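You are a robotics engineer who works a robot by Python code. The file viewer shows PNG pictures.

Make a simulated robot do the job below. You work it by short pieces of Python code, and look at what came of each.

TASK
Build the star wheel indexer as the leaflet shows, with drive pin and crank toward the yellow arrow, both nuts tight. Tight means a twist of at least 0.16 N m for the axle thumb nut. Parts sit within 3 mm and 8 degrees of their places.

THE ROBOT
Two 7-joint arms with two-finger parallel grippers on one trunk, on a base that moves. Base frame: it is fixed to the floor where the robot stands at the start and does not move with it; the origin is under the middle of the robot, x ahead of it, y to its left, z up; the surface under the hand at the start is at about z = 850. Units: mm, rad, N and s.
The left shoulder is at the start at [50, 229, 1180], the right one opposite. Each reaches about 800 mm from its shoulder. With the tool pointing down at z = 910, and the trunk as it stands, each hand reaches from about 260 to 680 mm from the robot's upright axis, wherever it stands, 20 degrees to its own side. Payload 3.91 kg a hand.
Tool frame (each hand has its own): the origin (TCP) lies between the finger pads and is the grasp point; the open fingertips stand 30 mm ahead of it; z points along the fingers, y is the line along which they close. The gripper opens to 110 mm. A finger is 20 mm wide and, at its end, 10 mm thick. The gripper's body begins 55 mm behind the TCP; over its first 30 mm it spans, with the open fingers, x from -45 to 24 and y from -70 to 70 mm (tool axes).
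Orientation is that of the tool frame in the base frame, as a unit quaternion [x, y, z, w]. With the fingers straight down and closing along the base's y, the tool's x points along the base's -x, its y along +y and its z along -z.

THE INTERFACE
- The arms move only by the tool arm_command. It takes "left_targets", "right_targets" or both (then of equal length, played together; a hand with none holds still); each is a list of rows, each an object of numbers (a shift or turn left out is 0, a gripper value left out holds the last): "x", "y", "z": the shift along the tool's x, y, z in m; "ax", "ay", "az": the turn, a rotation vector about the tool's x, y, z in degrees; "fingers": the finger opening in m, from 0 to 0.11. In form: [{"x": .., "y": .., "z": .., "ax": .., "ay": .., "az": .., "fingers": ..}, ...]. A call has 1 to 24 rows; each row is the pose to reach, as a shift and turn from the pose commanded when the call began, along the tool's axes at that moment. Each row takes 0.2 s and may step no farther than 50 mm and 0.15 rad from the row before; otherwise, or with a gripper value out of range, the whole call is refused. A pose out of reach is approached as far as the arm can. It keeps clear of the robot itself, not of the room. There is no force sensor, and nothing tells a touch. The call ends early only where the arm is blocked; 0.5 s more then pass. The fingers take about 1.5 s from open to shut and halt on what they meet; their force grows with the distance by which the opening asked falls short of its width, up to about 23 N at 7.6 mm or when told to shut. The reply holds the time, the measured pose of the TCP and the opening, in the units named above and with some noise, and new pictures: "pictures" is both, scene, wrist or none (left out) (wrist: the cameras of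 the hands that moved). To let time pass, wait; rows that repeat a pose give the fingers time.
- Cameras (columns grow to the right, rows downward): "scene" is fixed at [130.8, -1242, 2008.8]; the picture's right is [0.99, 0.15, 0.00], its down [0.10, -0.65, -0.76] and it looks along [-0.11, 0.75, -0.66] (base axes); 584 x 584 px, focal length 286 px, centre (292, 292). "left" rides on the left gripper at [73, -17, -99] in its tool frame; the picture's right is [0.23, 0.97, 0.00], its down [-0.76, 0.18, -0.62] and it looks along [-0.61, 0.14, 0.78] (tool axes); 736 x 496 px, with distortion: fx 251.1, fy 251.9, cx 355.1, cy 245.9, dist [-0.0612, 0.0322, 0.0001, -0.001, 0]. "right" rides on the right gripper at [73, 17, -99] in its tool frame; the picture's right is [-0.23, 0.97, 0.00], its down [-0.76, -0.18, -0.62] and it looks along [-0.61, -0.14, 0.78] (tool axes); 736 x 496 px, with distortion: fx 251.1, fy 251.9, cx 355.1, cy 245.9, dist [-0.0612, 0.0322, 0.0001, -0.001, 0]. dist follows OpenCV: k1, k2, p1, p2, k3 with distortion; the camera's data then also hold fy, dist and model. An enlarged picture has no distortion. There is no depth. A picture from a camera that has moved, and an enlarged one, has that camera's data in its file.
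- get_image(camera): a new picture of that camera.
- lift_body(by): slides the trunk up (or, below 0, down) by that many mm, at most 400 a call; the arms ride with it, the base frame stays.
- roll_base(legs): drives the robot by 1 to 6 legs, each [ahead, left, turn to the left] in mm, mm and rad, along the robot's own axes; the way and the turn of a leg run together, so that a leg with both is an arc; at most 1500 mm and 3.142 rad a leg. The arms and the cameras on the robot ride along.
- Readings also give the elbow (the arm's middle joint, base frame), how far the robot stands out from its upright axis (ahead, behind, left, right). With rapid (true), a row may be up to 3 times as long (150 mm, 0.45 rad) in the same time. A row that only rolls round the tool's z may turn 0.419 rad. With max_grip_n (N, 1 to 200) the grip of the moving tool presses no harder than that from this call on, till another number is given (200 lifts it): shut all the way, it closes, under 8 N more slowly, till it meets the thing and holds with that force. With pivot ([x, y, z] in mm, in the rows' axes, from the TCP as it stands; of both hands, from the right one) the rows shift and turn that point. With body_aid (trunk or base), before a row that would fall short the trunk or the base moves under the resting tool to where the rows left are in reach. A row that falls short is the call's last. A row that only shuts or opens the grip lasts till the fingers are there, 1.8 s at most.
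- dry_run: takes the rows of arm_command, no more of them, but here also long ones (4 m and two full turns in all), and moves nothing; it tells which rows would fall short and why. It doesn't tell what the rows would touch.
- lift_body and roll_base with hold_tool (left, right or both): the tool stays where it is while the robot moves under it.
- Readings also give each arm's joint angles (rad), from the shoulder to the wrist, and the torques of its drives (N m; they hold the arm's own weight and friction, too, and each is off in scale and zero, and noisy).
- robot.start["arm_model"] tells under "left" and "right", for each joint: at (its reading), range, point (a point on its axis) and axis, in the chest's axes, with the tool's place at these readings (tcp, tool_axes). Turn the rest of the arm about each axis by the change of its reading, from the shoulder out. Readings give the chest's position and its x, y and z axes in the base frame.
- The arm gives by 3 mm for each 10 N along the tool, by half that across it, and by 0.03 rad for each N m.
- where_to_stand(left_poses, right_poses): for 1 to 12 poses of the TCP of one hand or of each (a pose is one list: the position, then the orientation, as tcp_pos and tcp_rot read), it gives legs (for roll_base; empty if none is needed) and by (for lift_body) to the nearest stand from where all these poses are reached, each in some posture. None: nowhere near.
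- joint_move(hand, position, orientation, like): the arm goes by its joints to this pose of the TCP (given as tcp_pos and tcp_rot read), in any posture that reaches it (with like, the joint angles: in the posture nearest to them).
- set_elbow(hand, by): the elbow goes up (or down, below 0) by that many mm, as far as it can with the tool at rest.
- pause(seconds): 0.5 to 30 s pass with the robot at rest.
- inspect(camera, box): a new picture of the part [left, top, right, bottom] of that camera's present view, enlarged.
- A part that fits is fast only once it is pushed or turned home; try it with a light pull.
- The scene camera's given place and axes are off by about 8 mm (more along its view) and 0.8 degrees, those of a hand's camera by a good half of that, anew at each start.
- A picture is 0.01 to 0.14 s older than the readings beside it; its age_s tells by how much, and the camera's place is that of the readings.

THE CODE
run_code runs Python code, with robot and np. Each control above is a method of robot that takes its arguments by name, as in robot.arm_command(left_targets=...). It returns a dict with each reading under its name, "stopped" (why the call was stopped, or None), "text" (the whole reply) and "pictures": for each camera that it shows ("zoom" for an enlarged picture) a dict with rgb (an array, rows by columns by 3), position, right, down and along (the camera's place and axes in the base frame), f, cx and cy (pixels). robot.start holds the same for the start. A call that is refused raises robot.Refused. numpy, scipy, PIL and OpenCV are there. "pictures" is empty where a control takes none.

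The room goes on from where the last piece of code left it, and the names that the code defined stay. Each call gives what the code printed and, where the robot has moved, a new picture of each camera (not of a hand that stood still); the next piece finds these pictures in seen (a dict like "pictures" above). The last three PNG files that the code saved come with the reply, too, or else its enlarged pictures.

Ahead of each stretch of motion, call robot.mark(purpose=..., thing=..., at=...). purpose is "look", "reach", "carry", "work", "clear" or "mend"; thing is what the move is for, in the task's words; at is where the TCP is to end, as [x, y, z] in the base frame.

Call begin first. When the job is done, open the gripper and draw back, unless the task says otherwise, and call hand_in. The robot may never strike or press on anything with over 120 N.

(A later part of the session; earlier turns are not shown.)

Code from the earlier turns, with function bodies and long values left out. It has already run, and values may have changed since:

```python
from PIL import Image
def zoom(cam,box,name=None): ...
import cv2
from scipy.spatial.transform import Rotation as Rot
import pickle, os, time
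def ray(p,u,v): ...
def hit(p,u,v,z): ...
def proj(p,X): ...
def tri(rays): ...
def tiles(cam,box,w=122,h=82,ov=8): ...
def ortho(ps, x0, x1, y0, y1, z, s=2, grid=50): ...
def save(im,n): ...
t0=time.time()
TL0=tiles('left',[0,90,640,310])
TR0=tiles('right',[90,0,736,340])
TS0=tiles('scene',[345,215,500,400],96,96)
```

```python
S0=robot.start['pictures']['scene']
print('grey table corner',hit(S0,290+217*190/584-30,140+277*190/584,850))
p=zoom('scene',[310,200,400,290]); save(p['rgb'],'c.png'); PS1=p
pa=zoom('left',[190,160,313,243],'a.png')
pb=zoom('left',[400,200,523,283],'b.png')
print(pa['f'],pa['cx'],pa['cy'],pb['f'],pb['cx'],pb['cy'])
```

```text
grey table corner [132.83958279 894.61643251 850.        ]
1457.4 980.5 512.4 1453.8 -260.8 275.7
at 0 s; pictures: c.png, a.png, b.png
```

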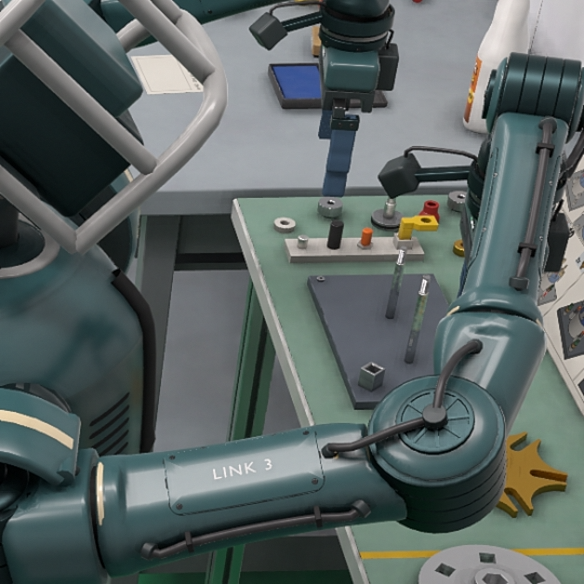

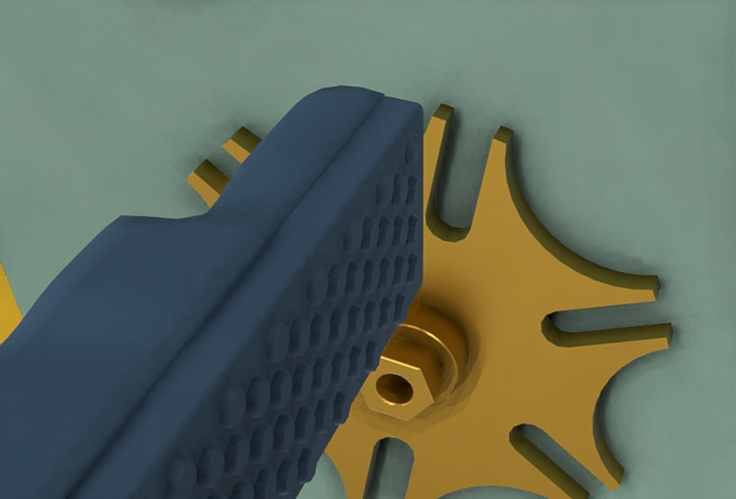

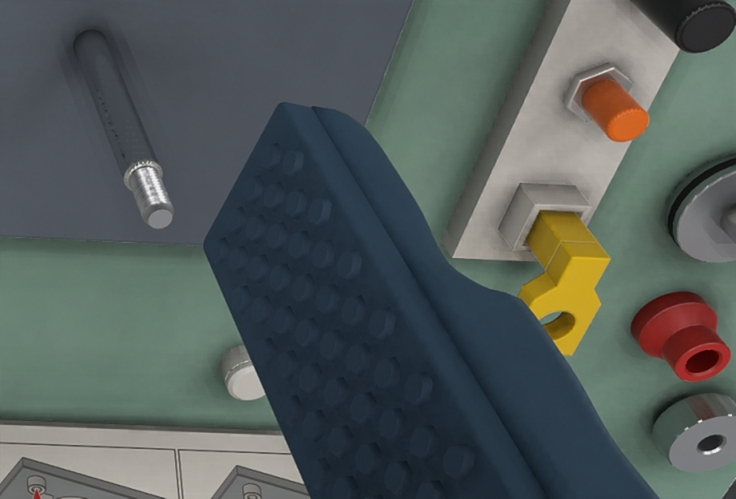

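```python
def T_of(pos,quat):
    T=np.eye(4);T[:3,:3]=Rot.from_quat(quat).as_matrix();T[:3,3]=pos;return T
def camT(p):
    T=np.eye(4);R=np.stack([p['right'],p['down'],p['along']],1);U,_,Vt=np.linalg.svd(R);T[:3,:3]=U@Vt;T[:3,3]=p['position'];return T
inv=np.linalg.inv
st=robot.start
for h in('left','right'):
    Tt=T_of(st[h+'_tcp_pos'],st[h+'_tcp_rot']); print(h,st[h+'_tcp_pos'],st[h+'_tcp_rot']); print((inv(Tt)@camT(st['pictures'][h])).round(4))
Tt=T_of(st['left_tcp_pos'],st['left_tcp_rot'])
for p,uv,y in[(pa,(423,103),-55),(pa,(423,287),-55),(pb,(281,103),55),(pb,(204,245),55)]:
    o,d=ray(p,*uv);o=(inv(Tt)@np.r_[o,1])[:3];d=Tt[:3,:3].T@d
    print(o+d*(y-o[1])/d[1], o+d*(30-o[2])/d[2])
pc=zoom('right',[200,200,323,283],'a.png')
pd_=zoom('right',[410,160,533,243],'b.png')
print(st['text'])
```

```text
left [325.8, 473.4, 1145.0] [0.0, 1.0, 0.0, 0.0]
[[ 2.274e-01 -7.615e-01 -6.070e-01  7.390e+01]
 [ 9.738e-01  1.774e-01  1.423e-01 -1.500e+01]
 [-7.000e-04 -6.234e-01  7.819e-01 -9.690e+01]
 [ 0.000e+00  0.000e+00  0.000e+00  1.000e+00]]
right [413.6, 50.6, 1206.0] [0.0, 1.0, 0.0, 0.0]
[[-2.273e-01 -7.620e-01 -6.064e-01  7.390e+01]
 [ 9.738e-01 -1.771e-01 -1.425e-01  1.790e+01]
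 [ 1.200e-03 -6.229e-01  7.823e-01 -9.780e+01]
 [ 0.000e+00  0.000e+00  0.000e+00  1.000e+00]]
[  5.32832053 -55.          39.83494996] [ 10.26048335 -52.12291555  30.        ]
[-15.558785   -55.          39.50211558] [ -9.32686029 -52.21349906  30.        ]
[11.46877792 55.         26.82147704] [ 9.86486018 56.79836688 30.        ]
[-6.730941   55.         26.77177462] [-8.83566418 56.82722191 30.        ]
clock: 0.0
left_tcp_pos: [325.8, 473.4, 1145.0]
left_tcp_rot: [0.0, 1.0, 0.0, 0.0]
left_width: 110.3
left_joint angles: [0.393, 1.637, 0.068, 1.845, 1.768, -1.995, 0.305]
left_joint torques: [5.23, 9.48, 4.45, -0.59, -0.01, -0.01, 0.02]
left_elbow: [59.8, 539.7, 1207.8]
right_tcp_pos: [413.6, 50.6, 1206.0]
right_tcp_rot: [0.0, 1.0, 0.0, 0.0]
right_width: 110.1
right_joint angles: [1.824, 0.005, -1.175, 1.318, 1.737, -2.011, 1.401]
right_joint torques: [13.32, 1.36, 6.18, -1.5, 0.02, 0.11, -0.07]
right_elbow: [346.5, -211.9, 1264.8]
trunk travel left (down, up): [-400.0, 103.0]
robot x, y, heading: [1.2, 1.5, -0.002]
stands out: [458.0, 295.0, 595.0, 295.0]
chest position: [-1.3, 0.0, 1179.8]
chest axes: [[1.0, 0.0, 0.0], [0.0, 1.0, 0.0], [0.0, 0.0, 1.0]]
at 0 s; pictures: a.png, b.png
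```

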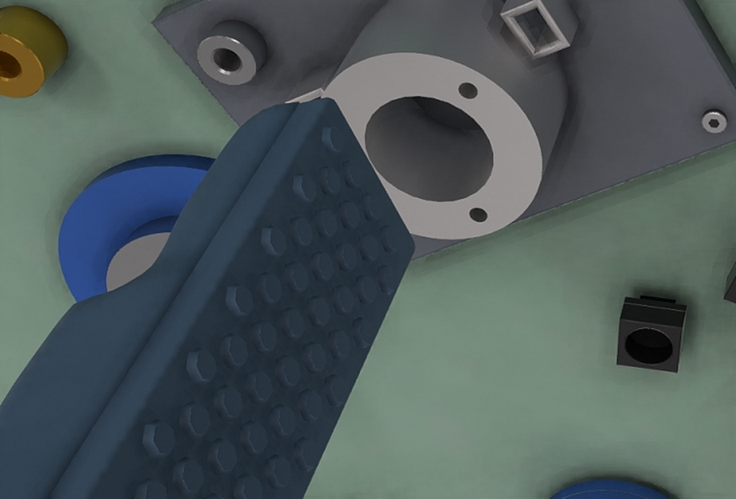

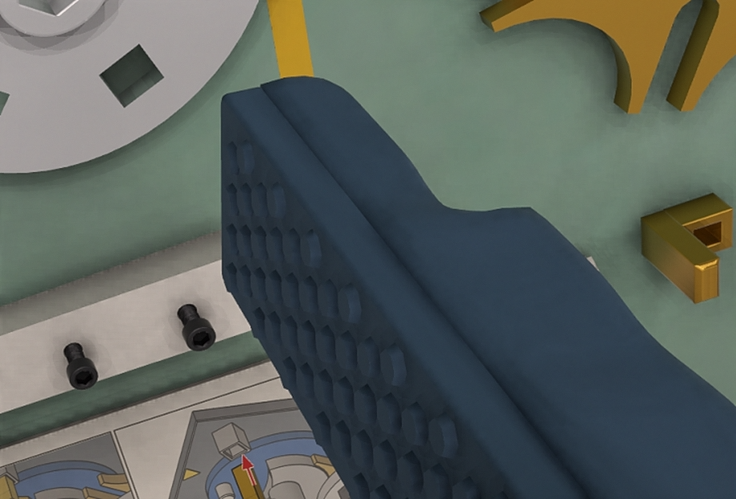

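```python
def mk_mount(sg):
    R=np.array([[sg*0.2274,-0.7617,-0.6067],[0.9738,sg*0.1773,sg*0.1424],[0,-0.6231,0.7821]]);U,_,Vt=np.linalg.svd(R)
    T=np.eye(4);T[:3,:3]=U@Vt;T[:3,3]=[73,-sg*17,-99];return T
MNT0={'left':mk_mount(1),'right':mk_mount(-1)}
def cdir(p,u,v):
    o,d=ray(p,u,v);return camT(p)[:3,:3].T@d
for h,L in(('left',[(pa,(423,103)),(pa,(423,287)),(pb,(281,103)),(pb,(204,245))]),('right',[(pc,(332,97)),(pc,(415,244)),(pd_,(221,96)),(pd_,(224,280))])):
    for p,uv in L:
        o=MNT0[h][:3,3];d=MNT0[h][:3,:3]@cdir(p,*uv);print(h,(o+d*(30-o[2])/d[2]).round(2))
# spacer A from right cam and scene
pz=zoom('right',[170,180,240,235],'a.png')
ps=zoom('scene',[388,330,440,365],'b.png')
print(robot.where_to_stand(left_poses=[[520,-290,890,0,1,0,0]],right_poses=[[630,-285,930,0,1,0,0]]))
pq=zoom('scene',[366,228,390,248],'c.png')
```

```text
left [  8.35 -54.78  30.  ]
left [-11.56 -54.87  30.  ]
left [ 7.96 55.92 30.  ]
left [-11.04  55.95  30.  ]
right [  9.5  -60.15  30.  ]
right [ -9.93 -60.16  30.  ]
right [ 9.61 53.48 30.  ]
right [-10.38  53.75  30.  ]
{'stopped': None, 'text': 'legs: [[150.0, -150.0, 0.0]]\nby: -100.0', 'legs': [[150.0, -150.0, 0.0]], 'by': -100.0, 'pictures': {}}
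at 0 s; pictures: scene, a.png, b.png, c.png
```

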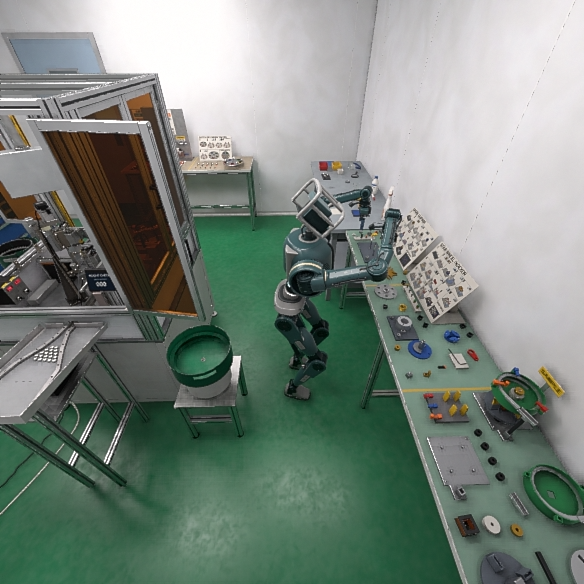

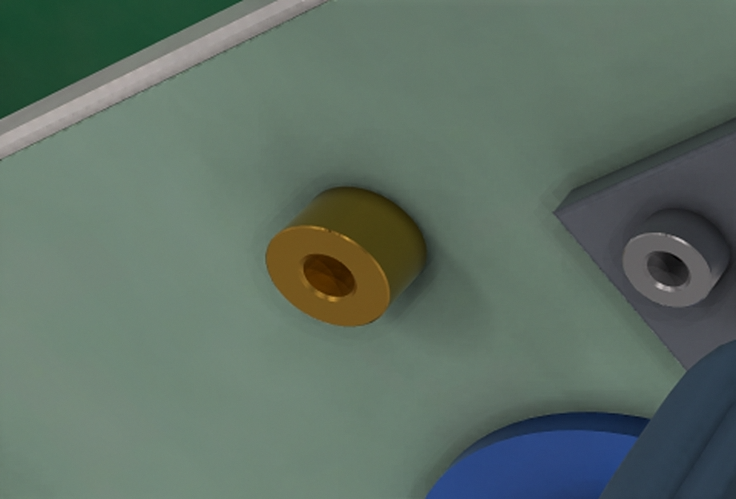

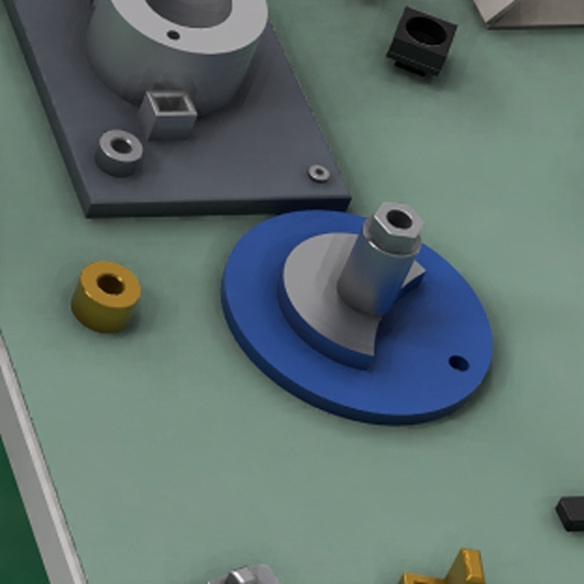

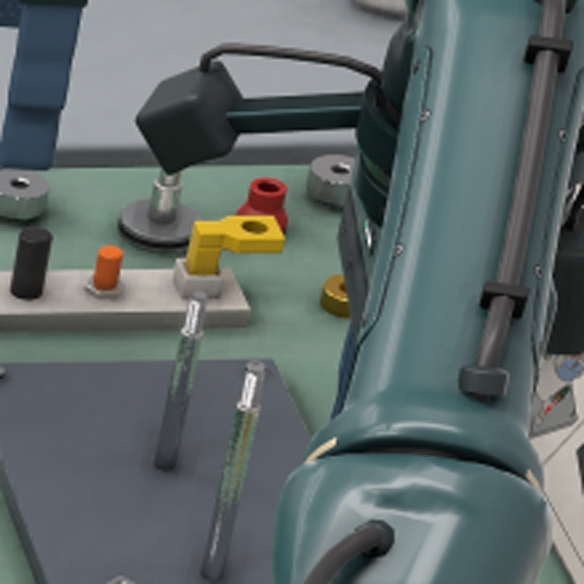

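```python
from scipy.optimize import least_squares
from scipy.spatial.transform import Slerp
AM=robot.start['arm_model']
def fk(h,q,full=False):
    m=AM[h];T=np.eye(4);pts=[]
    for i in range(7):
        a=np.array(m['axis'][i]);a=a/np.linalg.norm(a);p=np.array(m['point'][i])
        pts.append((T@np.r_[p,1])[:3])
        R=Rot.from_rotvec(a*(q[i]-m['at'][i])).as_matrix();J=np.eye(4);J[:3,:3]=R;J[:3,3]=p-R@p;T=T@J
    E=np.eye(4);E[:3,:3]=np.array(m['tool_axes']).T;E[:3,3]=m['tcp']
    return (T@E,np.array(pts)) if full else T@E
def Rz(d): return Rot.from_euler('z',d,degrees=True).as_matrix()
def Ry(d): return Rot.from_euler('y',d,degrees=True).as_matrix()
def mkT(R,p):
    T=np.eye(4);T[:3,:3]=R;T[:3,3]=p;return T
def ori(yaw,tilt=0):
    # yaw: heading in which the hand camera looks (camera sits on the opposite side); tilt>0 brings the camera over the grasp
    return Rz(yaw)@Ry(tilt)@np.diag([-1.,1,-1])
def pose(P,yaw,tilt=0,g=(0,0,30)):
    R=ori(yaw,tilt);return mkT(R,np.asarray(P,float)-R@np.asarray(g,float))
def ik(h,T,stand,q0=None,zc=1180):
    C=mkT(Rz(stand[2]),[stand[0],stand[1],zc]);Tc=inv(C)@T
    rg=np.array(AM[h]['range']);q0=np.array(AM[h]['at'] if q0 is None else q0,float);q0=np.clip(q0,rg[:,0]+.02,rg[:,1]-.02)
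    def f(q):
        F=fk(h,q);return np.r_[F[:3,3]-Tc[:3,3],200*Rot.from_matrix(Tc[:3,:3].T@F[:3,:3]).as_rotvec(),0.3*(q-q0),3*np.maximum(0,0.25-np.minimum(q-rg[:,0],rg[:,1]-q))]
    s=least_squares(f,q0,bounds=(rg[:,0],rg[:,1]));F,pts=fk(h,s.x,True)
    return s.x.round(2),round(float(np.linalg.norm(s.fun[:6])),1),(C@np.r_[pts[3],1])[:3].round(0)
TB=9.6
def B(n,t,z=0): return Rz(TB)@np.array([n,t,z],float)
def toB(P): return Rz(-TB)@np.asarray(P,float)
print((ori(0,28).T@[0,0,1]).round(2))
R1=(*B(85,-200)[:2],TB);SA=(*B(85,400)[:2],TB)
for yaw in(-135,-90,-45,0,45,90,135,180):
    print(yaw,'pickA',ik('left',pose([520,-290,857],yaw,28),R1),'placeA',ik('left',pose([443,613,990],yaw,28),SA))
for yaw in(-45,0,30,60,90):
    print(yaw,'pickD',ik('right',pose([630,-285,895],yaw,0),R1),'placeD',ik('right',pose([458,523,1030],yaw-52,0),SA))
```

```text
[ 0.47  0.   -0.88]
-135 pickA (array([ 1.09, -0.4 , -1.57,  1.24,  0.7 , -1.85, -0.96]), 15.7, array([ 395.,  -45., 1052.])) placeA (array([ 1.62,  0.53, -1.61,  2.03,  1.18, -1.79, -1.07]), 0.0, array([ 278.,  826., 1193.]))
-90 pickA (array([ 1.21, -0.4 , -1.57,  1.09,  1.07, -1.84, -0.28]), 50.7, array([ 407.,  -43., 1081.])) placeA (array([ 1.81,  0.32, -1.85,  1.69,  1.58, -1.8 , -0.43]), 0.0, array([ 304.,  769., 1246.]))
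-45 pickA (array([ 1.27, -0.4 , -1.57,  0.87,  1.44, -1.77,  0.36]), 51.8, array([ 413.,  -42., 1099.])) placeA (array([ 1.83,  0.25, -1.95,  1.37,  1.93, -1.81,  0.08]), 0.0, array([ 311.,  750., 1251.]))
0 pickA (array([ 1.28, -0.4 , -1.57,  0.68,  1.7 , -1.66,  0.94]), 20.1, array([ 414.,  -42., 1102.])) placeA (array([ 1.73,  0.37, -1.82,  1.25,  2.08, -1.82,  0.69]), 0.0, array([ 302.,  784., 1221.]))
45 pickA (array([ 1.05, -0.21, -1.2 ,  1.02,  1.37, -1.58,  1.74]), 0.0, array([ 401.,   14., 1036.])) placeA (array([ 1.4 ,  0.59, -1.29,  1.41,  1.89, -1.79,  1.5 ]), 0.0, array([ 263.,  842., 1140.]))
90 pickA (array([ 0.64, -0.16, -0.88,  1.49,  0.74, -1.61,  2.49]), 0.0, array([328.,  18., 944.])) placeA (array([ 0.96,  0.65, -0.7 ,  1.75,  1.53, -1.77,  2.32]), 0.0, array([ 213.,  853., 1047.]))
135 pickA (array([ 0.23, -0.4 , -0.75,  1.69, -0.05, -1.64,  2.97]), 0.0, array([227., -68., 911.])) placeA (array([ 0.64,  0.38, -0.31,  2.08,  0.94, -1.98,  3.  ]), 0.0, array([196., 782., 959.]))
180 pickA (array([-0.17, -0.4 , -0.68,  1.93, -0.32, -1.32,  3.  ]), 117.6, array([119., -85., 901.])) placeA (array([-0.59,  2.57,  0.23,  2.19,  2.76, -0.04,  3.  ]), 90.4, array([ 161.,  833., 1387.]))
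-45 pickD (array([ 1.3 ,  0.7 , -1.4 ,  1.64,  1.36, -1.58,  1.87]), 0.0, array([ 474., -542., 1116.])) placeD (array([ 1.36,  0.  , -1.05,  1.35,  1.24, -2.01,  3.  ]), 20.7, array([ 403.,  259., 1126.]))
0 pickD (array([ 1.33,  0.7 , -1.45,  1.64,  1.39, -1.55,  1.09]), 0.0, array([ 475., -542., 1124.])) placeD (array([ 1.6 ,  0.1 , -1.39,  1.41,  1.58, -1.76,  2.39]), 0.0, array([ 412.,  231., 1194.]))
30 pickD (array([ 1.35,  0.7 , -1.47,  1.64,  1.4 , -1.54,  0.57]), 0.0, array([ 476., -543., 1128.])) placeD (array([ 1.6 ,  0.1 , -1.39,  1.41,  1.58, -1.76,  1.87]), 0.0, array([ 412.,  231., 1194.]))
60 pickD (array([ 1.37,  0.71, -1.5 ,  1.64,  1.41, -1.52,  0.05]), 0.0, array([ 477., -543., 1132.])) placeD (array([ 1.6 ,  0.1 , -1.39,  1.41,  1.58, -1.76,  1.34]), 0.0, array([ 412.,  231., 1194.]))
90 pickD (array([ 1.39,  0.71, -1.52,  1.64,  1.43, -1.51, -0.47]), 0.0, array([ 477., -543., 1135.])) placeD (array([ 1.6 ,  0.1 , -1.39,  1.41,  1.58, -1.76,  0.82]), 0.0, array([ 412.,  231., 1194.]))
at 0 s; pictures: none, as the robot has not moved
```

```python
for nm,uv in dict(stool1=(245,395),stool2=(240,433),benchleg=(363,408),benchleg2=(342,309),greyleg=(328,301),foot_r=(297,394),foot_l=(297,364),machine=(215,349)).items():
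    P=hit(S0,*uv,0);print(nm,P.round(0),toB(P).round(0))
R1=(*B(85,-290)[:2],TB);SA=(*B(85,380)[:2],TB)
ql=[1.2,0.6,-1.2,1.6,1.2,-1.2,-1.8]
for zc in(1180,1250):
  print(zc)
  for yaw in(-150,-180,-200):
    print(yaw,'pickA',ik('left',pose([520,-290,857],yaw,30),R1,ql,zc),'placeA',ik('left',pose([443,613,990],yaw,30),SA,ql,zc))
  for yaw in(200,220,235):
    print(yaw,'pickD',ik('right',pose([630,-285,895],yaw,30),R1,ql,zc),'placeD',ik('right',pose([458,523,1030],yaw-52,30),SA,ql,zc))
```

```text
stool1 [-388. -185.    0.] [-413. -118.    0.]
stool2 [-346. -462.    0.] [-418. -398.    0.]
benchleg [ 493. -157.    0.] [ 460. -237.    0.]
benchleg2 [323. 862.   0.] [463. 796.   0.]
greyleg [178. 960.   0.] [336. 917.   0.]
foot_r [   1. -118.    0.] [ -19. -117.    0.]
foot_l [-35. 149.   0.] [-10. 152.   0.]
machine [-764.  196.   -0.] [-720.  321.   -0.]
1180
-150 pickA (array([ 1.28, -0.13, -1.77,  1.68,  0.85, -1.76, -0.95]), 0.0, array([ 440.,  -48., 1090.])) placeA (array([ 1.49,  0.68, -1.48,  2.16,  1.02, -1.76, -1.38]), 0.0, array([ 251.,  842., 1160.]))
-180 pickA (array([ 1.17,  0.07, -1.68,  1.89,  0.62, -1.62, -1.48]), 0.0, array([ 424.,   10., 1056.])) placeA (array([ 1.34,  0.87, -1.31,  2.24,  1.02, -1.52, -1.99]), 0.0, array([ 201.,  879., 1135.]))
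-200 pickA (array([ 1.18,  0.19, -1.68,  1.96,  0.64, -1.42, -1.82]), 0.0, array([ 416.,   48., 1059.])) placeA (array([ 1.3 ,  0.98, -1.26,  2.21,  1.16, -1.32, -2.44]), 0.0, array([ 172.,  896., 1135.]))
200 pickD (array([ 1.21,  0.66, -1.48,  2.01,  0.77, -1.37, -1.94]), 0.0, array([ 487., -621., 1092.])) placeD (array([ 1.84, -0.14, -1.72,  1.44,  1.46, -1.77, -0.88]), 0.0, array([ 387.,  284., 1257.]))
220 pickD (array([ 1.21,  0.76, -1.46,  1.99,  0.92, -1.16, -2.37]), 0.0, array([ 474., -647., 1098.])) placeD (array([ 1.73, -0.03, -1.59,  1.63,  1.25, -1.76, -1.15]), 0.0, array([ 405.,  250., 1228.]))
235 pickD (array([ 1.2 ,  0.8 , -1.43,  1.94,  1.09, -1.05, -2.75]), 0.0, array([ 467., -658., 1099.])) placeD (array([ 1.61,  0.06, -1.48,  1.74,  1.11, -1.76, -1.41]), 0.0, array([ 414.,  225., 1195.]))
1250
-150 pickA (array([ 1.  , -0.11, -1.73,  1.55,  0.55, -1.74, -1.08]), 0.0, array([ 405.,  -47., 1083.])) placeA (array([ 1.23,  0.67, -1.44,  2.13,  0.78, -1.74, -1.41]), 0.0, array([ 239.,  838., 1166.]))
-180 pickA (array([ 1.02,  0.07, -1.75,  1.76,  0.46, -1.51, -1.5 ]), 0.0, array([ 402.,    8., 1085.])) placeA (array([ 1.2 ,  0.87, -1.41,  2.21,  0.82, -1.4 , -1.96]), 0.0, array([ 192.,  878., 1174.]))
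-200 pickA (array([ 1.04,  0.19, -1.75,  1.84,  0.48, -1.3 , -1.84]), 0.0, array([ 396.,   45., 1090.])) placeA (array([ 1.19,  0.98, -1.38,  2.18,  0.98, -1.18, -2.41]), 0.0, array([ 165.,  895., 1182.]))
200 pickD (array([ 1.09,  0.63, -1.55,  1.91,  0.62, -1.25, -1.92]), 0.0, array([ 476., -616., 1129.])) placeD (array([ 1.63, -0.15, -1.73,  1.44,  1.27, -1.77, -0.85]), 0.0, array([ 396.,  286., 1266.]))
220 pickD (array([ 1.11,  0.73, -1.55,  1.89,  0.78, -1.02, -2.34]), 0.0, array([ 468., -641., 1141.])) placeD (array([ 1.52, -0.03, -1.62,  1.63,  1.05, -1.76, -1.14]), 0.0, array([ 408.,  251., 1234.]))
235 pickD (array([ 1.12,  0.76, -1.54,  1.84,  0.98, -0.9 , -2.74]), 0.0, array([ 464., -651., 1147.])) placeD (array([ 1.41,  0.06, -1.51,  1.75,  0.9 , -1.75, -1.41]), 0.0, array([ 410.,  224., 1202.]))
at 0 s; pictures: none, as the robot has not moved
```

```python
def Rx(d): return Rot.from_euler('x',d,degrees=True).as_matrix()
FL=np.diag([-1.,1,-1]);G0=np.array([0,0,30.])
def s2T(s):
    R=Rz(s[3])@Rx(s[5])@Ry(s[4])@FL;return mkT(R,np.asarray(s[:3],float)-R@G0)
def T2s(T,yref=0):
    yaw,roll,tilt=Rot.from_matrix(T[:3,:3]@FL).as_euler('ZXY',degrees=True)
    yaw+=360*round((yref-yaw)/360);return np.r_[T[:3,3]+T[:3,:3]@G0,yaw,tilt,roll]
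LAST=robot.start;LOG=[]
def Tread(h,r=None):
    r=r or LAST;return T_of(r[h+'_tcp_pos'],r[h+'_tcp_rot'])
CMD={h:T2s(Tread(h)) for h in('left','right')};FING={'left':110.,'right':110.}
BASE=np.array([0,0,0.])
def S(P,yaw,tilt=30,roll=0): return np.r_[np.asarray(P,float),yaw,tilt,roll]
def path(s0,wps,v=35,w=7.5,blend=0.35,n=None):
    W=np.array([s0]+[np.asarray(x,float) for x in wps]);vs=np.broadcast_to(np.asarray(v,float),(len(wps),))
    c=[max(np.linalg.norm(b[:3]-a[:3])/vv,np.linalg.norm(b[3:]-a[3:])/w,1e-3) for a,b,vv in zip(W[:-1],W[1:],vs)]
    u=np.r_[0,np.cumsum(c)];tot=u[-1];ramp=min(1.5,tot)
    N=n or int(np.ceil(tot+ramp-1e-6));N=max(N,1)
    tt=np.linspace(0,1,400);rr=min(0.5,1.5/max(N,1));vel=np.minimum(1,np.minimum(tt,1-tt)/rr+1e-3);pp=np.cumsum(vel);pp=(pp-pp[0])/(pp[-1]-pp[0])
    uk=np.interp(np.arange(1,N+1)/N,tt,pp)*tot
    f=lambda x:np.array([np.interp(x,u,W[:,j]) for j in range(6)]).T
    out=[]
    for x in uk:
        d=min(blend*3,x,tot-x);out.append(f(np.linspace(x-d,x+d,9)).mean(0))
    out[-1]=W[-1];return np.array(out)
def mkrows(s0,ss,fs=None):
    T0=inv(s2T(s0));rows=[]
    for i,s in enumerate(ss):
        D=T0@s2T(s);rv=np.degrees(Rot.from_matrix(D[:3,:3]).as_rotvec())
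        r=dict(x=D[0,3]/1e3,y=D[1,3]/1e3,z=D[2,3]/1e3,ax=rv[0],ay=rv[1],az=rv[2])
        if fs is not None and fs[i] is not None: r['fingers']=fs[i]/1e3
        rows.append({k:float(x) for k,x in r.items()})
    return rows
def report(r,hs):
    for h in hs:
        m=T2s(Tread(h,r),CMD[h][3])
        print(h,'t=%.1f'%r['clock'],'at',m.round(1),'err',(m-CMD[h]).round(2),'w',r[h+'_width'],'q',r[h+'_joint angles'],'tq',r[h+'_joint torques'],'elb',r[h+'_elbow'],'chest',r['chest position'])
    if r['stopped']: print('STOPPED',r['stopped'])
def play(P,F=None,dry=False,quiet=False,**kw):
    global LAST
    F=F or {};N=len(next(iter(P.values())));k=int(np.ceil(N/24));cuts=np.linspace(0,N,k+1).round().astype(int)
    if dry:
        idx=np.unique(np.linspace(0,N-1,min(N,24)).round().astype(int))
        r=robot.dry_run(**{h+'_targets':mkrows(CMD[h],P[h][idx]) for h in P});print(N,'rows;',r['text']);return r
    for a,b in zip(cuts[:-1],cuts[1:]):
        r=robot.arm_command(**{h+'_targets':mkrows(CMD[h],P[h][a:b],F[h][a:b] if h in F else None) for h in P},**kw)
        LAST=r
        for h in P:
            CMD[h]=P[h][b-1].copy()
            if h in F and F[h][b-1] is not None:FING[h]=F[h][b-1]
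        LOG.append(({h:CMD[h].copy() for h in CMD},{k:v for k,v in r.items() if k!='pictures'}))
        if r['stopped']:
            report(r,P);print(r['text']);raise RuntimeError('stopped: %s'%r['stopped'])
    if not quiet: report(r,P)
    return r
def go(left=None,right=None,fl=None,fr=None,v=35,w=7.5,dry=False,hold=0,**kw):
    W={h:(x if isinstance(x,list) else [x]) for h,x in(('left',left),('right',right)) if x is not None}
    N=max(len(path(CMD[h],W[h],v,w)) for h in W)
    P={h:path(CMD[h],W[h],v,w,n=N) for h in W}
    if hold:P={h:np.vstack([P[h]]+[P[h][-1]]*hold) for h in P}
    F={h:[f]*(N+hold) for h,f in(('left',fl),('right',fr)) if f is not None}
    return play(P,F,dry,**kw)
def grip(h,f,**kw):
    return play({h:np.array([CMD[h]])},{h:[f]},**kw)
def mark(purpose,thing,s): robot.mark(purpose=purpose,thing=thing,at=[float(x) for x in s2T(s)[:3,3]])
def drive(n,t,head=TB,purpose='reach',thing='',h='left',**kw):
    global LAST,BASE
    tgt=B(n,t)[:2];phi=np.radians(head-BASE[2]);d=Rz(-BASE[2]-np.degrees(phi)/2)[:2,:2]@(tgt-BASE[:2])/np.sinc(phi/2/np.pi)
    old={k:Tread(k) for k in CMD}
    D=mkT(Rz(head),np.r_[tgt,0])@inv(mkT(Rz(BASE[2]),np.r_[BASE[:2],0]))
    robot.mark(purpose=purpose,thing=thing,at=[float(x) for x in (D@s2T(CMD[h]))[:3,3]])
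    r=robot.roll_base(legs=[[float(d[0]),float(d[1]),float(phi)]],**kw);LAST=r
    b=r['robot x, y, heading'];nb=np.array([b[0],b[1],np.degrees(b[2])])
    D=mkT(Rz(nb[2]),np.r_[nb[:2],0])@inv(mkT(Rz(BASE[2]),np.r_[BASE[:2],0]))
    for k in CMD: CMD[k]=T2s(D@s2T(CMD[k]),CMD[k][3]+nb[2]-BASE[2])
    BASE=nb;print('base',nb,toB(np.r_[nb[:2],0]));report(r,CMD);return r
r=drive(50,-260,thing='tall spacer and driver wheel')
print(r['text'])
```

```text
base [  91.2       -241.1          9.2246205] [  49.71489375 -252.93295424    0.        ]
left t=2.8 at [ 337.7  276.1 1115.4    9.2    0.     0. ] err [ 0.8  -2.31  0.4  -0.05  0.    0.  ] w 110.3 q [0.393, 1.637, 0.068, 1.845, 1.768, -1.995, 0.305] tq [5.34, 9.63, 4.32, -0.85, 0.01, -0.01, -0.01] elb [65.3, 296.3, 1206.3] chest [92.3, -245.3, 1180.0]
right t=2.8 at [ 490.9 -128.9 1175.9    9.2    0.     0. ] err [-0.44 -4.05 -0.1  -0.05  0.    0.  ] w 110.1 q [1.824, 0.005, -1.175, 1.318, 1.737, -2.011, 1.401] tq [13.65, 1.35, 6.1, -1.46, 0.02, 0.07, -0.03] elb [469.1, -400.2, 1264.7] chest [92.3, -245.3, 1180.0]
clock: 2.8
left_tcp_pos: [337.7, 276.1, 1145.4]
left_tcp_rot: [-0.08, 0.997, 0.0, 0.0]
left_width: 110.3
left_joint angles: [0.393, 1.637, 0.068, 1.845, 1.768, -1.995, 0.305]
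left_joint torques: [5.34, 9.63, 4.32, -0.85, 0.01, -0.01, -0.01]
left_elbow: [65.3, 296.3, 1206.3]
right_tcp_pos: [490.9, -128.9, 1205.9]
right_tcp_rot: [-0.08, 0.997, 0.0, 0.0]
right_width: 110.1
right_joint angles: [1.824, 0.005, -1.175, 1.318, 1.737, -2.011, 1.401]
right_joint torques: [13.65, 1.35, 6.1, -1.46, 0.02, 0.07, -0.03]
right_elbow: [469.1, -400.2, 1264.7]
trunk travel left (down, up): [-400.0, 103.0]
robot x, y, heading: [91.2, -241.1, 0.161]
stands out: [458.0, 295.0, 595.0, 295.0]
chest position: [92.3, -245.3, 1180.0]
chest axes: [[0.9871, 0.1601, 0.0003], [-0.1601, 0.9871, 0.0], [-0.0002, -0.0001, 1.0]]
at 3 s; pictures: scene, right, left
```

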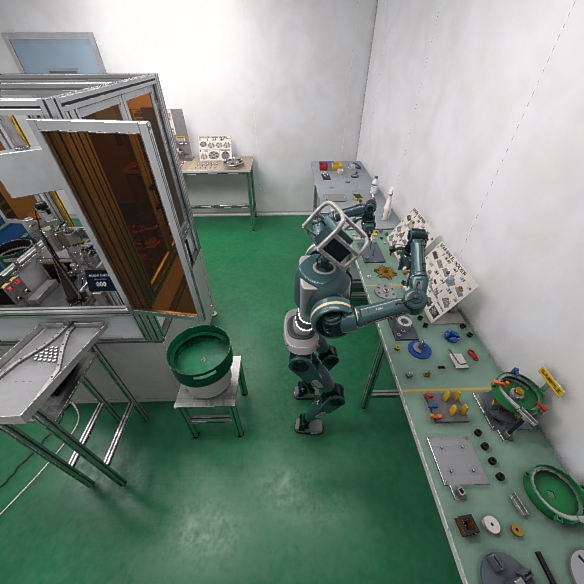

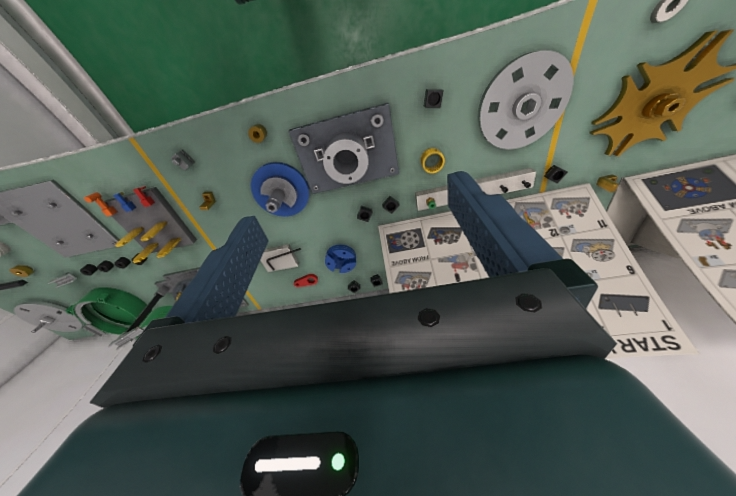

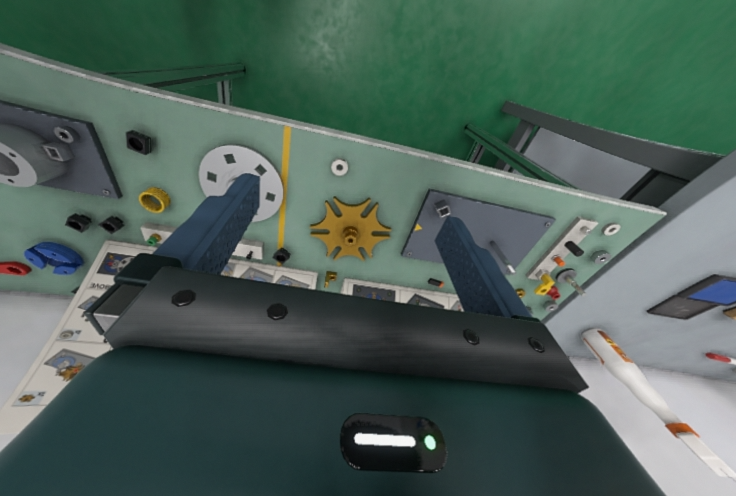

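```python
VIEWS={}
def keep(name,h,ts):
    VIEWS[name]=dict(h=h,ts=ts,T=camT(ts[0]),tcp=Tread(h) if h!='scene' else None,cmd=CMD[h].copy() if h!='scene' else None)
    return VIEWS[name]
VIEWS['L0']=dict(h='left',ts=TL0,T=camT(TL0[0]),tcp=Tread('left',robot.start),cmd=None)
VIEWS['R0']=dict(h='right',ts=TR0,T=camT(TR0[0]),tcp=Tread('right',robot.start),cmd=None)
keep('R1','right',tiles('right',[160,0,736,310]))
keep('L1','left',tiles('left',[40,110,640,320]))
for k in('R1','L1'): print((inv(VIEWS[k]['tcp'])@VIEWS[k]['T']).round(4))
save(ortho(VIEWS['R1']['ts'],420,980,-480,60,850,2.5),'a.png')
p=zoom('right',[585,270,700,365]);save(p['rgb'][::-1,::-1],'b.png')
p=zoom('right',[375,220,490,298]);save(p['rgb'][::-1,::-1],'c.png')
```

```text
[[-2.27400e-01 -7.62200e-01 -6.06000e-01  7.27207e+01]
 [ 9.73800e-01 -1.77300e-01 -1.42400e-01  1.76211e+01]
 [ 1.10000e-03 -6.22500e-01  7.82600e-01 -9.80000e+01]
 [ 0.00000e+00  0.00000e+00  0.00000e+00  1.00000e+00]]
[[ 2.27200e-01 -7.62400e-01 -6.05900e-01  7.44735e+01]
 [ 9.73800e-01  1.78100e-01  1.41200e-01 -1.64351e+01]
 [ 3.00000e-04 -6.22200e-01  7.82900e-01 -9.79000e+01]
 [ 0.00000e+00  0.00000e+00  0.00000e+00  1.00000e+00]]
at 3 s; pictures: a.png, b.png, c.png
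```

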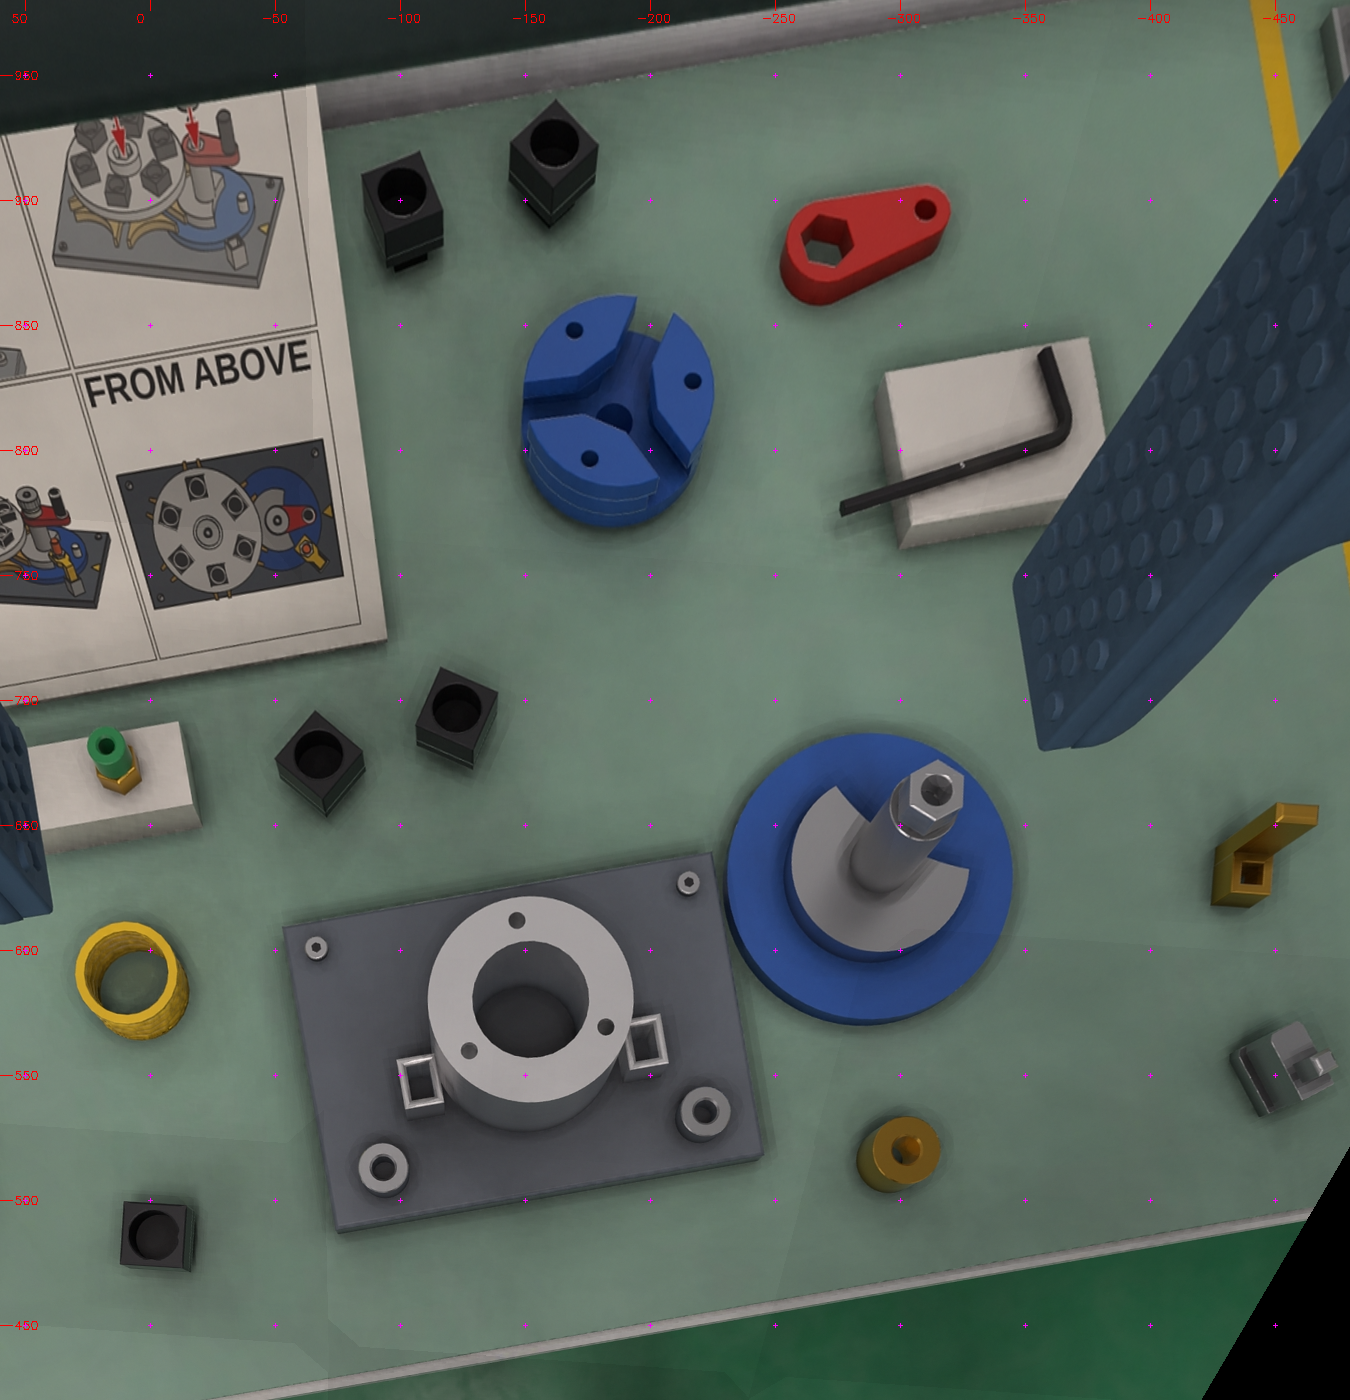

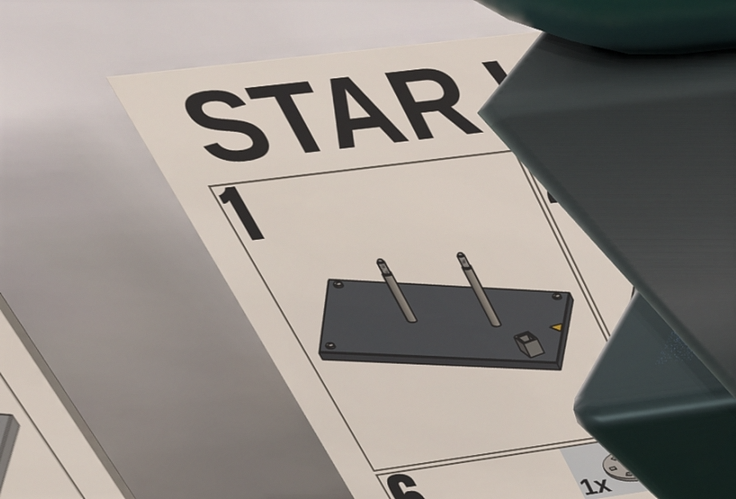

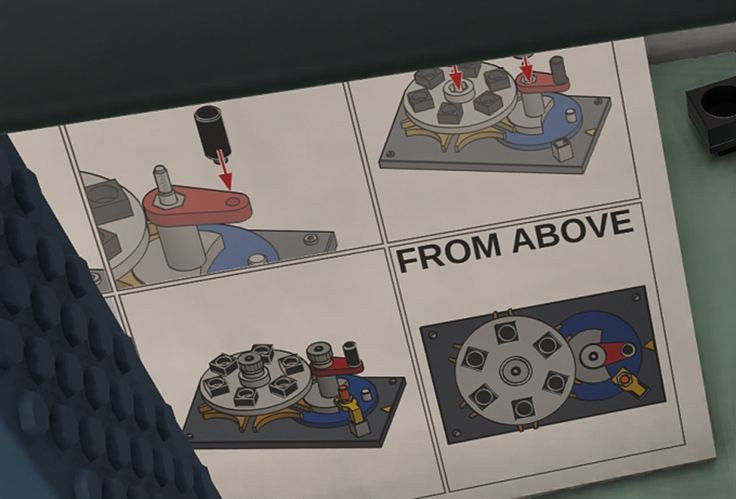

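```python
for h in CMD: CMD[h][:3]=0.3*CMD[h][:3]+0.7*T2s(Tread(h),CMD[h][3])[:3]
lw=[S([470,-170,1010],-135,24),S([516,-296,935],-175,30)]
rw=[S([560,-400,1110],130,18),S([610,-490,1010],210,30)]
go(left=lw,right=rw,fl=46,fr=46,dry=True);
```

```text
29 rows; left hand would fall short: row 13, 14, 15, 16, 17, 18, 19, 20, 21, 22, 23, 24 (row 13: joint 1, 2 at its end (1 is at the shoulder); short by 5.0 mm and 0.017 rad; another posture of the arm reaches the last pose; with body_aid the robot looks for a place from which the rows are in reach)
right hand would fall short: row 22, 23, 24 (row 22: joint 7 at its end (1 is at the shoulder); short by 3.0 mm and 0.576 rad; another posture of the arm reaches the last pose; with body_aid the robot looks for a place from which the rows are in reach)
at 3 s; pictures: scene
```

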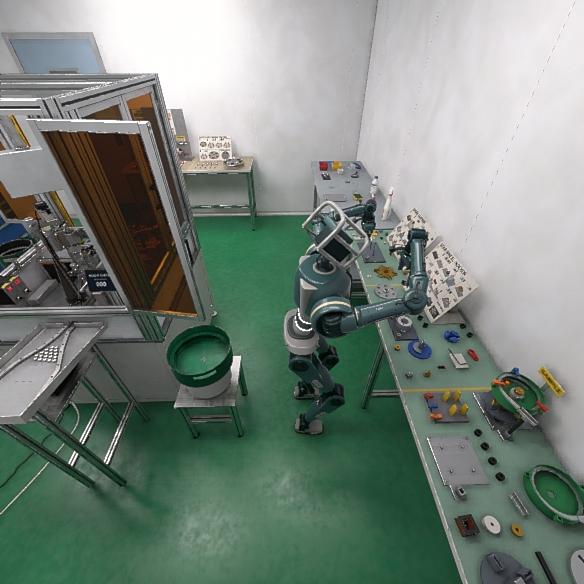

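```python
def mkrows(s0,ss,fs=None):
    T0=inv(s2T(s0));rows=[];prev=np.zeros(3)
    for i,s in enumerate(ss):
        D=T0@s2T(s);rv=np.degrees(Rot.from_matrix(D[:3,:3]).as_rotvec());a=np.linalg.norm(rv)
        if a>1e-6:
            alt=rv*(a-360)/a
            if np.linalg.norm(alt-prev)<np.linalg.norm(rv-prev):rv=alt
        prev=rv
        r=dict(x=D[0,3]/1e3,y=D[1,3]/1e3,z=D[2,3]/1e3,ax=rv[0],ay=rv[1],az=rv[2])
        if fs is not None and fs[i] is not None: r['fingers']=fs[i]/1e3
        rows.append({k:float(x) for k,x in r.items()})
    return rows
go(right=rw,dry=True)
go(left=[S([480,150,1060],-20,0),S([490,-170,1010],-135,24),S([516,-296,935],-175,30)],dry=True)
go(left=[S([520,50,1080],-40,0),S([490,-170,1010],-135,24),S([516,-296,935],-175,30)],dry=True)
go(left=[S([450,250,1000],-60,0),S([490,-100,1010],-150,24),S([516,-296,935],-175,30)],dry=True)
print(ik('left',s2T(lw[-1]),BASE,ql))
```

```text
29 rows; every row is in reach
29 rows; left hand would fall short: row 12, 13, 14, 15, 16, 17, 18, 19, 20, 21, 22, 23, 24 (row 12: the arm would meet the other arm; short by 14.0 mm and 0.087 rad; another posture of the arm reaches the last pose; with body_aid the robot looks for a place from which the rows are in reach)
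29 rows; left hand would fall short: row 12, 13, 14, 15, 16, 17, 18, 19, 20, 21, 22, 23, 24 (row 12: the arm would meet the other arm; short by 18.0 mm and 0.122 rad; another posture of the arm reaches the last pose; with body_aid the robot looks for a place from which the rows are in reach)
30 rows; left hand would fall short: row 15, 16, 17, 18, 19, 20, 21, 22, 23, 24 (row 15: the arm would meet the other arm; short by 15.0 mm and 0.07 rad; another posture of the arm reaches the last pose; with body_aid the robot looks for a place from which the rows are in reach)
(array([ 1.36, -0.09, -1.58,  1.72,  0.85, -1.69, -1.46]), 0.0, array([ 408.,   -5., 1116.]))
at 3 s; pictures: scene
```

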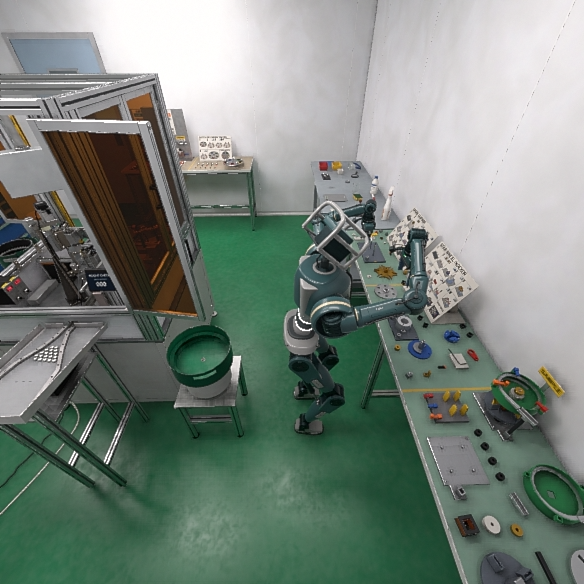

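```python
for lw in ([S([480,150,1060],-20,0),S([490,-170,1010],-135,24),S([516,-296,935],-175,30)],[S([470,200,1030],-50,5),S([490,-100,1010],-145,24),S([516,-296,935],-175,30)]):
    go(left=lw,right=rw,dry=True)
```

```text
29 rows; left hand would fall short: row 13, 14, 15, 16, 17, 18, 19, 20, 21, 22, 23, 24 (row 13: joint 1, 2 at its end (1 is at the shoulder); short by 20.0 mm and 0.105 rad; another posture of the arm reaches the last pose; with body_aid the robot looks for a place from which the rows are in reach)
29 rows; left hand would fall short: row 16, 17, 18, 19, 20, 21, 22, 23, 24 (row 16: joint 1, 2 at its end (1 is at the shoulder); short by 7.0 mm and 0.035 rad; another posture of the arm reaches the last pose; with body_aid the robot looks for a place from which the rows are in reach)
at 3 s; pictures: scene
```

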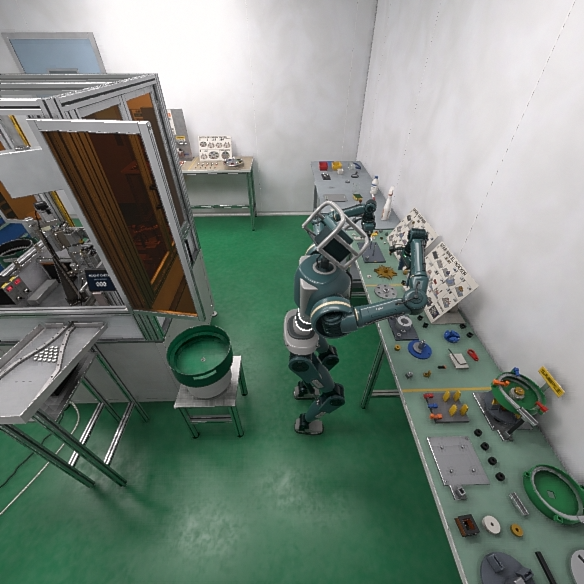

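```python
sL=S([505,-280,985],-175,30)
qe,e,el=ik('left',s2T(sL),BASE,[1.3,0,-1.5,1.7,0.85,-1.6,-1.5]);print(qe,e,el)
C=mkT(Rz(BASE[2]),[BASE[0],BASE[1],1180]);q0=np.array(LAST['left_joint angles'])
for a in np.linspace(0,1,9):
    F,pts=fk('left',q0+(qe-q0)*a,True);T=C@F
    print(toB(T2s(T,-90)[:3]).round(0),T2s(T,-90)[3:].round(0),'cam',toB((T@MNT0['left'])[:3,3]).round(0),'elb',toB((C@np.r_[pts[3],1])[:3]).round(0))
```

```text
[ 1.46 -0.04 -1.5   1.82  0.96 -1.76 -1.44] 0.0 [ 412.    9. 1148.]
[ 378.  220. 1115.] [ 9. -0.  0.] cam [ 305.  204. 1244.] elb [ 113.  285. 1208.]
[ 408.  191. 1053.] [-6. -1. -6.] cam [ 334.  209. 1181.] elb [ 144.  282. 1149.]
[ 443.  135. 1004.] [-26.  -5.  -9.] cam [ 377.  185. 1128.] elb [ 187.  264. 1102.]
[476.  57. 973.] [-47.  -9.  -8.] cam [ 425.  134. 1090.] elb [ 239.  232. 1070.]
[499. -33. 959.] [-71. -11.  -3.] cam [ 472.   60. 1074.] elb [ 292.  187. 1056.]
[ 508. -126.  960.] [-95.  -8.   4.] cam [ 505.  -33. 1077.] elb [ 341.  133. 1060.]
[ 501. -215.  969.] [-121.    2.   10.] cam [ 517. -137. 1095.] elb [ 379.   72. 1080.]
[ 481. -294.  979.] [-149.   16.   10.] cam [ 499. -244. 1118.] elb [ 402.    7. 1110.]
[ 452. -360.  985.] [-175.   30.    0.] cam [ 452. -343. 1133.] elb [ 408.  -59. 1147.]
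at 3 s; pictures: none, as the robot has not moved
```

```python
def jmove(h,s,like):
    global LAST
    T=s2T(s);r=robot.joint_move(hand=h,position=[float(x) for x in T[:3,3]],orientation=[float(x) for x in Rot.from_matrix(T[:3,:3]).as_quat()],like=[float(x) for x in like])
    LAST=r;CMD[h]=np.array(s,float);report(r,[h]);return r
mark('reach','driver wheel',rw[-1]);go(right=rw,fr=46)
mark('reach','tall spacer',sL);jmove('left',sL,qe)
report(LAST,['right'])
```

```text
right t=9.5 at [ 6.1250e+02 -4.8990e+02  1.0098e+03  2.1000e+02  2.9800e+01 -1.0000e-01] err [ 2.48  0.07 -0.24 -0.01 -0.24 -0.07] w 46.3 q [1.876, 1.395, -1.841, 2.058, 1.468, -1.077, -2.805] tq [7.93, -2.24, 7.11, -1.33, -0.16, 0.61, -0.02] elb [294.8, -748.9, 1199.2] chest [91.8, -245.6, 1181.7]
left t=13.3 at [ 506.1 -280.7  985.3 -174.8   30.    -0. ] err [ 1.06 -0.72  0.33  0.23  0.05 -0.02] w 110.3 q [1.463, -0.033, -1.496, 1.833, 0.963, -1.768, -1.436] tq [11.83, -0.48, 4.86, 0.77, -0.61, -0.09, -0.01] elb [413.9, 6.3, 1147.9] chest [92.7, -243.9, 1177.9]
right t=13.3 at [ 6.1260e+02 -4.8990e+02  1.0102e+03  2.0980e+02  2.9900e+01 -1.0000e-01] err [ 2.55  0.06  0.19 -0.23 -0.12 -0.09] w 46.3 q [1.955, 1.389, -1.916, 2.058, 1.48, -1.072, -2.801] tq [7.73, -3.08, 7.25, -1.44, -0.13, 0.59, -0.05] elb [295.9, -747.7, 1197.5] chest [92.7, -243.9, 1177.9]
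at 13 s; pictures: scene, right, left
```

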